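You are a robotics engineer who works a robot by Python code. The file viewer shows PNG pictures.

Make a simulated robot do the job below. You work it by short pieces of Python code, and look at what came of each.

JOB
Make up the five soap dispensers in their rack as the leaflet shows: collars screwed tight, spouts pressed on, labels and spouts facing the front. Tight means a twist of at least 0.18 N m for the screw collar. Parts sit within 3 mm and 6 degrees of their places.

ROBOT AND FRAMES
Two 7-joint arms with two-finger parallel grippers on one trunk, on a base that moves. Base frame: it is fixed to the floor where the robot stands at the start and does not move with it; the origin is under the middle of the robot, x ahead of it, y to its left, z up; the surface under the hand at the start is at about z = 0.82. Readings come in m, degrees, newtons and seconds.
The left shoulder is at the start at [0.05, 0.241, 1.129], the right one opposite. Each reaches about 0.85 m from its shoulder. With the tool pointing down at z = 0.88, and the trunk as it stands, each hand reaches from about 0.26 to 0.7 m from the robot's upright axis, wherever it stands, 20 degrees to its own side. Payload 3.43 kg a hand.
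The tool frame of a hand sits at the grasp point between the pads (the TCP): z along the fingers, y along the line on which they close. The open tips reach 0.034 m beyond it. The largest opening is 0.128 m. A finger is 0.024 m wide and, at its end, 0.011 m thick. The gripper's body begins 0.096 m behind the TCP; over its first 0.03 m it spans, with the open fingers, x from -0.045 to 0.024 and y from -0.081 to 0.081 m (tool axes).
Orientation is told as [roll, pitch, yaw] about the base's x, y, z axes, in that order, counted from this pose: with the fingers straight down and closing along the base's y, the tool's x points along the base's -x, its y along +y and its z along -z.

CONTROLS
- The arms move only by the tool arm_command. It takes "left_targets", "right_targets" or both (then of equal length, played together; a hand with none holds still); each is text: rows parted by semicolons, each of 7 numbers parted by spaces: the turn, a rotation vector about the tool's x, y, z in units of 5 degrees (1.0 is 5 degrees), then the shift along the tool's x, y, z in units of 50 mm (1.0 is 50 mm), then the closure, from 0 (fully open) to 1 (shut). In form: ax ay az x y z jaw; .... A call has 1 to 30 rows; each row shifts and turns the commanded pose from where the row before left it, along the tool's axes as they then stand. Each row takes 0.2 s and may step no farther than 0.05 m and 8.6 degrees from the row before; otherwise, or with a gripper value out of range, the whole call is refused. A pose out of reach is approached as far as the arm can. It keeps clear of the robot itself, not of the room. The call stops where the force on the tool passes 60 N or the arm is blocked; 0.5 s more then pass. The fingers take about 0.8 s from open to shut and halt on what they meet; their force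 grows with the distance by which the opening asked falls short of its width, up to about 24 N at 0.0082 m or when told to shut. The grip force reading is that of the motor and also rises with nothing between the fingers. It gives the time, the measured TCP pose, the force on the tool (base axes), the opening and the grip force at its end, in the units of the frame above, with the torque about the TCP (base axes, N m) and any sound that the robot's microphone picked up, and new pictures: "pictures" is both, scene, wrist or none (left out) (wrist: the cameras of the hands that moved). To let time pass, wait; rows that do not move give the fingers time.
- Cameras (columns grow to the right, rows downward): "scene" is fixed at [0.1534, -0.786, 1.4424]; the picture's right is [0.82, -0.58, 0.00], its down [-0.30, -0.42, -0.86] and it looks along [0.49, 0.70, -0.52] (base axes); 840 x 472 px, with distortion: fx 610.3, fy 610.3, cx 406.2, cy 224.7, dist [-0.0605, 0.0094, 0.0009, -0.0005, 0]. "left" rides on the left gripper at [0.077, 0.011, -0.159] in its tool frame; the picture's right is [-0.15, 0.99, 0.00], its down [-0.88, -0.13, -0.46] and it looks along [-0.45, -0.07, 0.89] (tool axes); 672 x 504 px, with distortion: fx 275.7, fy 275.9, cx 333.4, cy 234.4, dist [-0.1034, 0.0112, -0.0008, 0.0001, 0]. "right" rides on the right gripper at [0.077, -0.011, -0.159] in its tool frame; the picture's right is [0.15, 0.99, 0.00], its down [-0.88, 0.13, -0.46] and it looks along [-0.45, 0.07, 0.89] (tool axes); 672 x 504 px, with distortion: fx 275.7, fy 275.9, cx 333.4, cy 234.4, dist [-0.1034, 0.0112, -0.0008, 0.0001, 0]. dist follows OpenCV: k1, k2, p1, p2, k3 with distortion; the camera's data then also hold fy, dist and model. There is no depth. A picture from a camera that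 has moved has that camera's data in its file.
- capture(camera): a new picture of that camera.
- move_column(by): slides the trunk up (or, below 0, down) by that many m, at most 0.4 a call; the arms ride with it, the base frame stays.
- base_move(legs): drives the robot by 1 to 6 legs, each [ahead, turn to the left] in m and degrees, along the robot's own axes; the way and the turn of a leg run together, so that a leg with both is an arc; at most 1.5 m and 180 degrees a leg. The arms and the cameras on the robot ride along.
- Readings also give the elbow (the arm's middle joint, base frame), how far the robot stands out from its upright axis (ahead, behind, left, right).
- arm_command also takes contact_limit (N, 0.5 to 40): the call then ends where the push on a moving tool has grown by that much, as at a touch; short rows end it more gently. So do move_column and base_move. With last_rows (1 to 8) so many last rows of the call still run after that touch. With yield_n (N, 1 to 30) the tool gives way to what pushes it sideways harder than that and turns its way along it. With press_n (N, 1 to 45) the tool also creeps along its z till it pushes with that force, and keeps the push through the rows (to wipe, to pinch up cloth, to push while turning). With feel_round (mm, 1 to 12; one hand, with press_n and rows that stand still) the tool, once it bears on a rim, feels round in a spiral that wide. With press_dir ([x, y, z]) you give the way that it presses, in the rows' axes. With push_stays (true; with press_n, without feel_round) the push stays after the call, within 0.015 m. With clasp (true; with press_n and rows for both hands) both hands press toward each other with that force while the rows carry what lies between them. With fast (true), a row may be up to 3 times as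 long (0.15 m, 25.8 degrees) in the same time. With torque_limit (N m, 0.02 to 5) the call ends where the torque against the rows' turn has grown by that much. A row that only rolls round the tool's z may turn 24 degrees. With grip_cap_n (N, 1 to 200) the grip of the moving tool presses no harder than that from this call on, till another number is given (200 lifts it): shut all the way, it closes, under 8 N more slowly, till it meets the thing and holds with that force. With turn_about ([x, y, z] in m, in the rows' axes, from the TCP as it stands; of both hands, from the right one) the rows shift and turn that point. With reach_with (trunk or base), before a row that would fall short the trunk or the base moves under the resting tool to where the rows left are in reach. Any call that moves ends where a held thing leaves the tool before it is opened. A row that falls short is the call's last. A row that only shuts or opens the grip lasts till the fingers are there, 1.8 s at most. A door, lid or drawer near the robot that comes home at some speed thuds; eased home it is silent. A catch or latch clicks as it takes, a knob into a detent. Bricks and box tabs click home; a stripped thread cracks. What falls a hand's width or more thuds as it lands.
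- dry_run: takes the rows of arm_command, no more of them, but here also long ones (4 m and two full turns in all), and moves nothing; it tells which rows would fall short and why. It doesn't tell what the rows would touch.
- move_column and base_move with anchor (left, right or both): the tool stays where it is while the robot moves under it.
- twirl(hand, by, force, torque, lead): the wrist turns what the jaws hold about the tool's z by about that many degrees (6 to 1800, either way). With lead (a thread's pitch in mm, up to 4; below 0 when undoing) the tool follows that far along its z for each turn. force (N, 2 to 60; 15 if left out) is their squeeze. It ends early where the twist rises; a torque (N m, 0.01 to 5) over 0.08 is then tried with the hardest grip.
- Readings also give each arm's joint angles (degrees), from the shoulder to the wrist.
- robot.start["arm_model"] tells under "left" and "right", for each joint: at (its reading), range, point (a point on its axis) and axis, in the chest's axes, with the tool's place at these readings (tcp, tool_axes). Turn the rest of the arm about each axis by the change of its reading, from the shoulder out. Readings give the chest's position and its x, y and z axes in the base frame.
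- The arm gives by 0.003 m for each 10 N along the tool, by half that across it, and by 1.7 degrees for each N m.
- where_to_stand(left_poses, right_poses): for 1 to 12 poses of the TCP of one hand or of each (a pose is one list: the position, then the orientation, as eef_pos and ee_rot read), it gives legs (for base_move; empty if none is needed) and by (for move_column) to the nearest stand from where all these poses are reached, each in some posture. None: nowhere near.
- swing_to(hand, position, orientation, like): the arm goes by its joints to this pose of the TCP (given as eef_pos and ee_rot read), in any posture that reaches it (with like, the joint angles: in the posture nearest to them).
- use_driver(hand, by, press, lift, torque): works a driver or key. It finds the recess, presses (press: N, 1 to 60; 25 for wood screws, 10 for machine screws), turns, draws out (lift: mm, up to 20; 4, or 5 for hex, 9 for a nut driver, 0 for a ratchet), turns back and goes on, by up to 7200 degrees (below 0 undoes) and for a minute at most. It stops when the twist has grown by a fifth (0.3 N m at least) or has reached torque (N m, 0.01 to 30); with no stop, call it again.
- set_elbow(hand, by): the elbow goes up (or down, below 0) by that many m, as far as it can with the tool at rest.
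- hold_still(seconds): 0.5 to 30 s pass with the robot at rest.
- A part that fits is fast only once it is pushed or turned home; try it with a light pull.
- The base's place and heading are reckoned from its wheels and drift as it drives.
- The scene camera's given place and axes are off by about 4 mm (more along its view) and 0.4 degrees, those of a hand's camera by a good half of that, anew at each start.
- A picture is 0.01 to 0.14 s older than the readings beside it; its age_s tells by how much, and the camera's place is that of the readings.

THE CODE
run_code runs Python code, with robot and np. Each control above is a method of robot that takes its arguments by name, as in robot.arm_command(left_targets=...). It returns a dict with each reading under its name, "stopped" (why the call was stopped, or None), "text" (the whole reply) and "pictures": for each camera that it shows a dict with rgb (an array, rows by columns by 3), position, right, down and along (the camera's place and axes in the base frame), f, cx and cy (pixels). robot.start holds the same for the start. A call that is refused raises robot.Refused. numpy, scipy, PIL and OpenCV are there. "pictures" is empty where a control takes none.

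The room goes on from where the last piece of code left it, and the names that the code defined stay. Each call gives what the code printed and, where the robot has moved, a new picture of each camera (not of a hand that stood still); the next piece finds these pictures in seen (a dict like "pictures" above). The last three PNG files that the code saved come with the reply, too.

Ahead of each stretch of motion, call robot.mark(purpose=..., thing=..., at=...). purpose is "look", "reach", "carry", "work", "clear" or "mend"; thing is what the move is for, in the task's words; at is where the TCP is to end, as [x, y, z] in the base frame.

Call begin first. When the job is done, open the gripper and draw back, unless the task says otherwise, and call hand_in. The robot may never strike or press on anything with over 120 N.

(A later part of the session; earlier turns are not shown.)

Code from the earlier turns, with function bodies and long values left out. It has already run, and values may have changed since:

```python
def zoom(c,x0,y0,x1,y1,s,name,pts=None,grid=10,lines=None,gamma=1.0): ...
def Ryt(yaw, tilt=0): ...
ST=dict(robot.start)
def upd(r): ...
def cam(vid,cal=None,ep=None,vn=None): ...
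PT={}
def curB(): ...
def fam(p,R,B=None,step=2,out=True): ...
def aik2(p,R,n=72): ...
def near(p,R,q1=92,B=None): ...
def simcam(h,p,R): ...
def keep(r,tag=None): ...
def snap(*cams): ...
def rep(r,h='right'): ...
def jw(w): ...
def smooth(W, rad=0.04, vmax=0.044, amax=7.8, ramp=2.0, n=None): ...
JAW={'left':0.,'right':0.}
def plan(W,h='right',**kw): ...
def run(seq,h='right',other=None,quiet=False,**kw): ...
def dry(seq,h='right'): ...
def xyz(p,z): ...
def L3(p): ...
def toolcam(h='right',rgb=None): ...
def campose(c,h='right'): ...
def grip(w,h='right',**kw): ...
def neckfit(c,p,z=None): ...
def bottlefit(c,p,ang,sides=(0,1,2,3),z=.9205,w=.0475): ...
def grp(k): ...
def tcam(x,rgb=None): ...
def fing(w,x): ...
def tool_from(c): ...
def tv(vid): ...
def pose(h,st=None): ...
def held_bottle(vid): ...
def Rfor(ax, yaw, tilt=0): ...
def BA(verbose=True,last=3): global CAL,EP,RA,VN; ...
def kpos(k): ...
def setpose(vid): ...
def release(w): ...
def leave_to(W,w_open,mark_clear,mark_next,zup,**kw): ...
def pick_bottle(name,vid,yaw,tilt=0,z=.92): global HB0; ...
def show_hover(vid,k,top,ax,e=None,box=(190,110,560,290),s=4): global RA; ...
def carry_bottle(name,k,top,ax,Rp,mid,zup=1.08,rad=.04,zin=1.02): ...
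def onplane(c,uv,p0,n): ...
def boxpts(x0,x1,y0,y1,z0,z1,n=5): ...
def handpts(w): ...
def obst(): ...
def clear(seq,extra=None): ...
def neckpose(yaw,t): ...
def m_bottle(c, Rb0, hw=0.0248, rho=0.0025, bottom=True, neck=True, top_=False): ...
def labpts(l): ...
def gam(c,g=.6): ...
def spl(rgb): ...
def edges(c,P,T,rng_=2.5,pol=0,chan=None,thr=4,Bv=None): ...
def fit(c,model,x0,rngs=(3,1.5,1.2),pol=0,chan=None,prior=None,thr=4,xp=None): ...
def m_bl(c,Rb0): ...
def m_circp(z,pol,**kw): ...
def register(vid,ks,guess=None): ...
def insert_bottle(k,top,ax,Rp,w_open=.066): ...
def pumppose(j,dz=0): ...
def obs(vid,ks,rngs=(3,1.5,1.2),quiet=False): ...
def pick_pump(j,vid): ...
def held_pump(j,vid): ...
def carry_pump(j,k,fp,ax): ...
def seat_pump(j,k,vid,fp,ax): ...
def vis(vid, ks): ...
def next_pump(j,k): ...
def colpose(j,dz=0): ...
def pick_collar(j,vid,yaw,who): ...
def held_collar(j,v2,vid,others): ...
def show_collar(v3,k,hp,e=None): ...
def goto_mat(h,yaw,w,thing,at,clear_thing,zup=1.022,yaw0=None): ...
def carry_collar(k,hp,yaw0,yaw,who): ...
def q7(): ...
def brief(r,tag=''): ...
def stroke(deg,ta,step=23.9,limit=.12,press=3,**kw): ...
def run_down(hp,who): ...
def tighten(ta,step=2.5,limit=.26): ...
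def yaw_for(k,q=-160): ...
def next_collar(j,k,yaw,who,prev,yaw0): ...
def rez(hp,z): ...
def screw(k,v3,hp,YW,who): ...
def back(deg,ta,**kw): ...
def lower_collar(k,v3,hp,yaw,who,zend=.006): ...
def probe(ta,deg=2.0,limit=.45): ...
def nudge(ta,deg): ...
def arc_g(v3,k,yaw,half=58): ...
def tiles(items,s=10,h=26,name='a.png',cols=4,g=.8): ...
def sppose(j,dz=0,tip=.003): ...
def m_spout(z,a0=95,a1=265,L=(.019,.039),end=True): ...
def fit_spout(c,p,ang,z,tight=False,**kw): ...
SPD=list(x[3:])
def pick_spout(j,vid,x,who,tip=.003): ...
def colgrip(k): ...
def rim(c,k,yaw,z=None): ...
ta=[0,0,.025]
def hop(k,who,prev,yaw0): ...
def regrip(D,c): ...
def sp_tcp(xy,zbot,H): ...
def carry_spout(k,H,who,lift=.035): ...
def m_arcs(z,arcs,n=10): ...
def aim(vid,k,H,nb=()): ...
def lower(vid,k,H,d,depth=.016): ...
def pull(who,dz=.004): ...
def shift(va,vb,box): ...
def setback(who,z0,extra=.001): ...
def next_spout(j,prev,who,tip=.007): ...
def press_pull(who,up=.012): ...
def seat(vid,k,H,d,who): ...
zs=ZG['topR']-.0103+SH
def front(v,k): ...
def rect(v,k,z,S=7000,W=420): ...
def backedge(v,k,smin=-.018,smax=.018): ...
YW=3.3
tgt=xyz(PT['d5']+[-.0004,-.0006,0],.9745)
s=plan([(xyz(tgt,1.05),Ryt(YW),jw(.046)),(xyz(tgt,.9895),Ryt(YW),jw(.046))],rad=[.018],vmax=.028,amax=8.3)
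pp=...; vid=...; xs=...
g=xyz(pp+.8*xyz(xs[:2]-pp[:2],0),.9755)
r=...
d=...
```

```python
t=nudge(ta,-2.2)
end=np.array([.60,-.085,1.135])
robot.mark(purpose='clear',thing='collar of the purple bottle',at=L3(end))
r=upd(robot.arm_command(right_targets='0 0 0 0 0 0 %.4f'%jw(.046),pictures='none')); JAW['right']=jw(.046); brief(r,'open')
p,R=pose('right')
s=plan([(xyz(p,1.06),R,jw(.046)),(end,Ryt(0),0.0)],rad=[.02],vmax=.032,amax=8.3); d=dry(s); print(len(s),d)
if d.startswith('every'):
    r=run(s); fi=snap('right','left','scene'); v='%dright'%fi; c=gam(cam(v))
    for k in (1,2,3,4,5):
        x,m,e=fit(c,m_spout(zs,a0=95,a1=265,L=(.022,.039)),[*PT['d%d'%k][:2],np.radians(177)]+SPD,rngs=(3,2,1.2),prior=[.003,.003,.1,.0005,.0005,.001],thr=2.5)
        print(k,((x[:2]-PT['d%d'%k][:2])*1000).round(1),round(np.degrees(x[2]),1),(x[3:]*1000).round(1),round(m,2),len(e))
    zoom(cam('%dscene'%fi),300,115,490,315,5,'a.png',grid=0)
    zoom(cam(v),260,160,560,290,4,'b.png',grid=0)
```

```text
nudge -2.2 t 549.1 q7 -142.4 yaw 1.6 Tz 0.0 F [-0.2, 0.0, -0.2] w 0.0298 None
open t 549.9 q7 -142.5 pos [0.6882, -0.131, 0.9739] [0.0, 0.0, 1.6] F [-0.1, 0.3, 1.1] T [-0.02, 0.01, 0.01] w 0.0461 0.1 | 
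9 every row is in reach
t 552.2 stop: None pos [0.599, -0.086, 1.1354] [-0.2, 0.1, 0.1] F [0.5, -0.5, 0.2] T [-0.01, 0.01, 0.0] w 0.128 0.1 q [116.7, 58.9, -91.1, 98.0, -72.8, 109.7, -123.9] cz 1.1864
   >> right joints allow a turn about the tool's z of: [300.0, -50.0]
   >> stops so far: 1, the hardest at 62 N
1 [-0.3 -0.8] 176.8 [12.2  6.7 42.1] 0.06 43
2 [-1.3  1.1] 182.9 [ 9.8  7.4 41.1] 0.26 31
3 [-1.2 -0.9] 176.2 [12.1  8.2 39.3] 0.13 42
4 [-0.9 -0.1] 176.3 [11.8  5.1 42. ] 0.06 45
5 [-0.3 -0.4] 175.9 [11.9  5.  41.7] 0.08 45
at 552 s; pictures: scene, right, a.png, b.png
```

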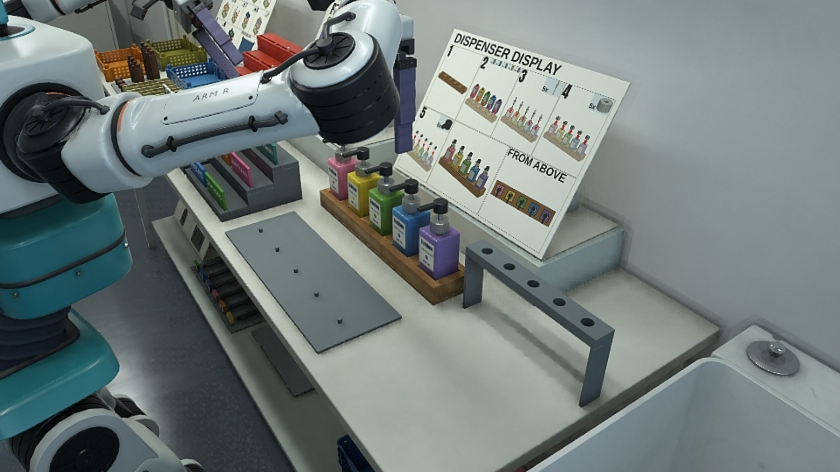

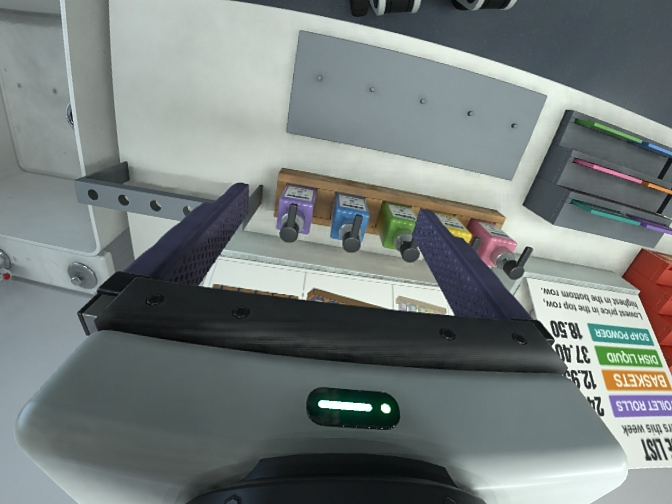

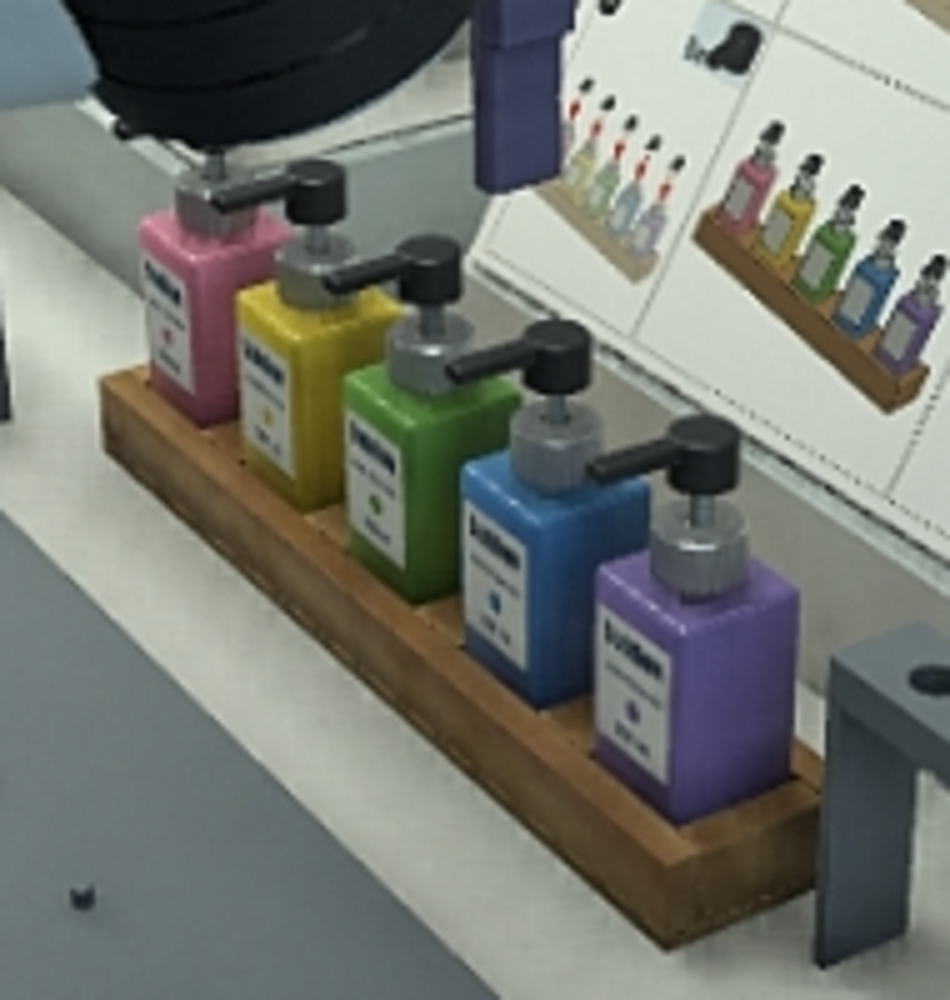

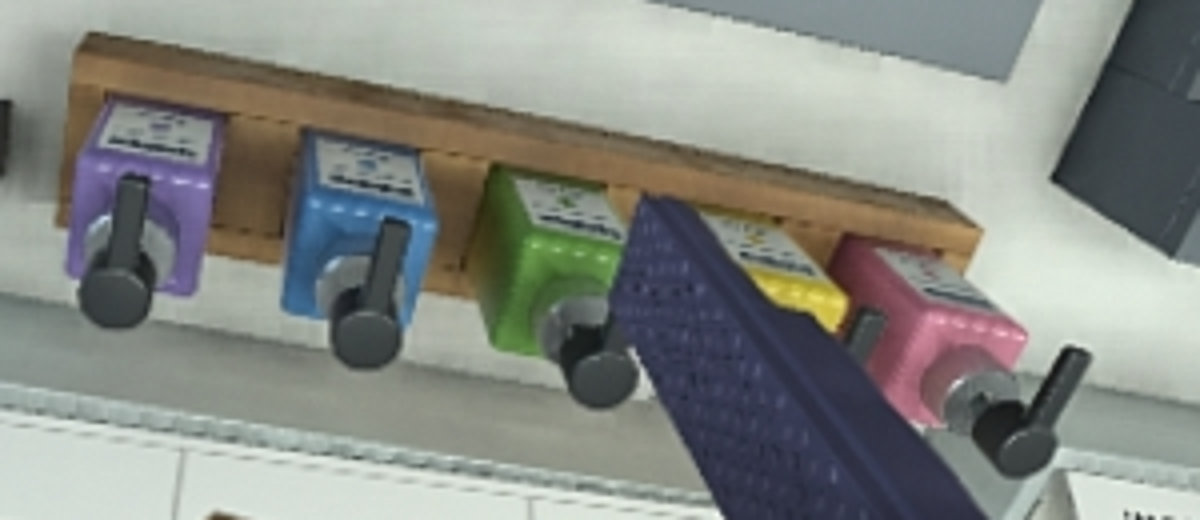

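Request:
hand_in()

```text
Handed in.
```

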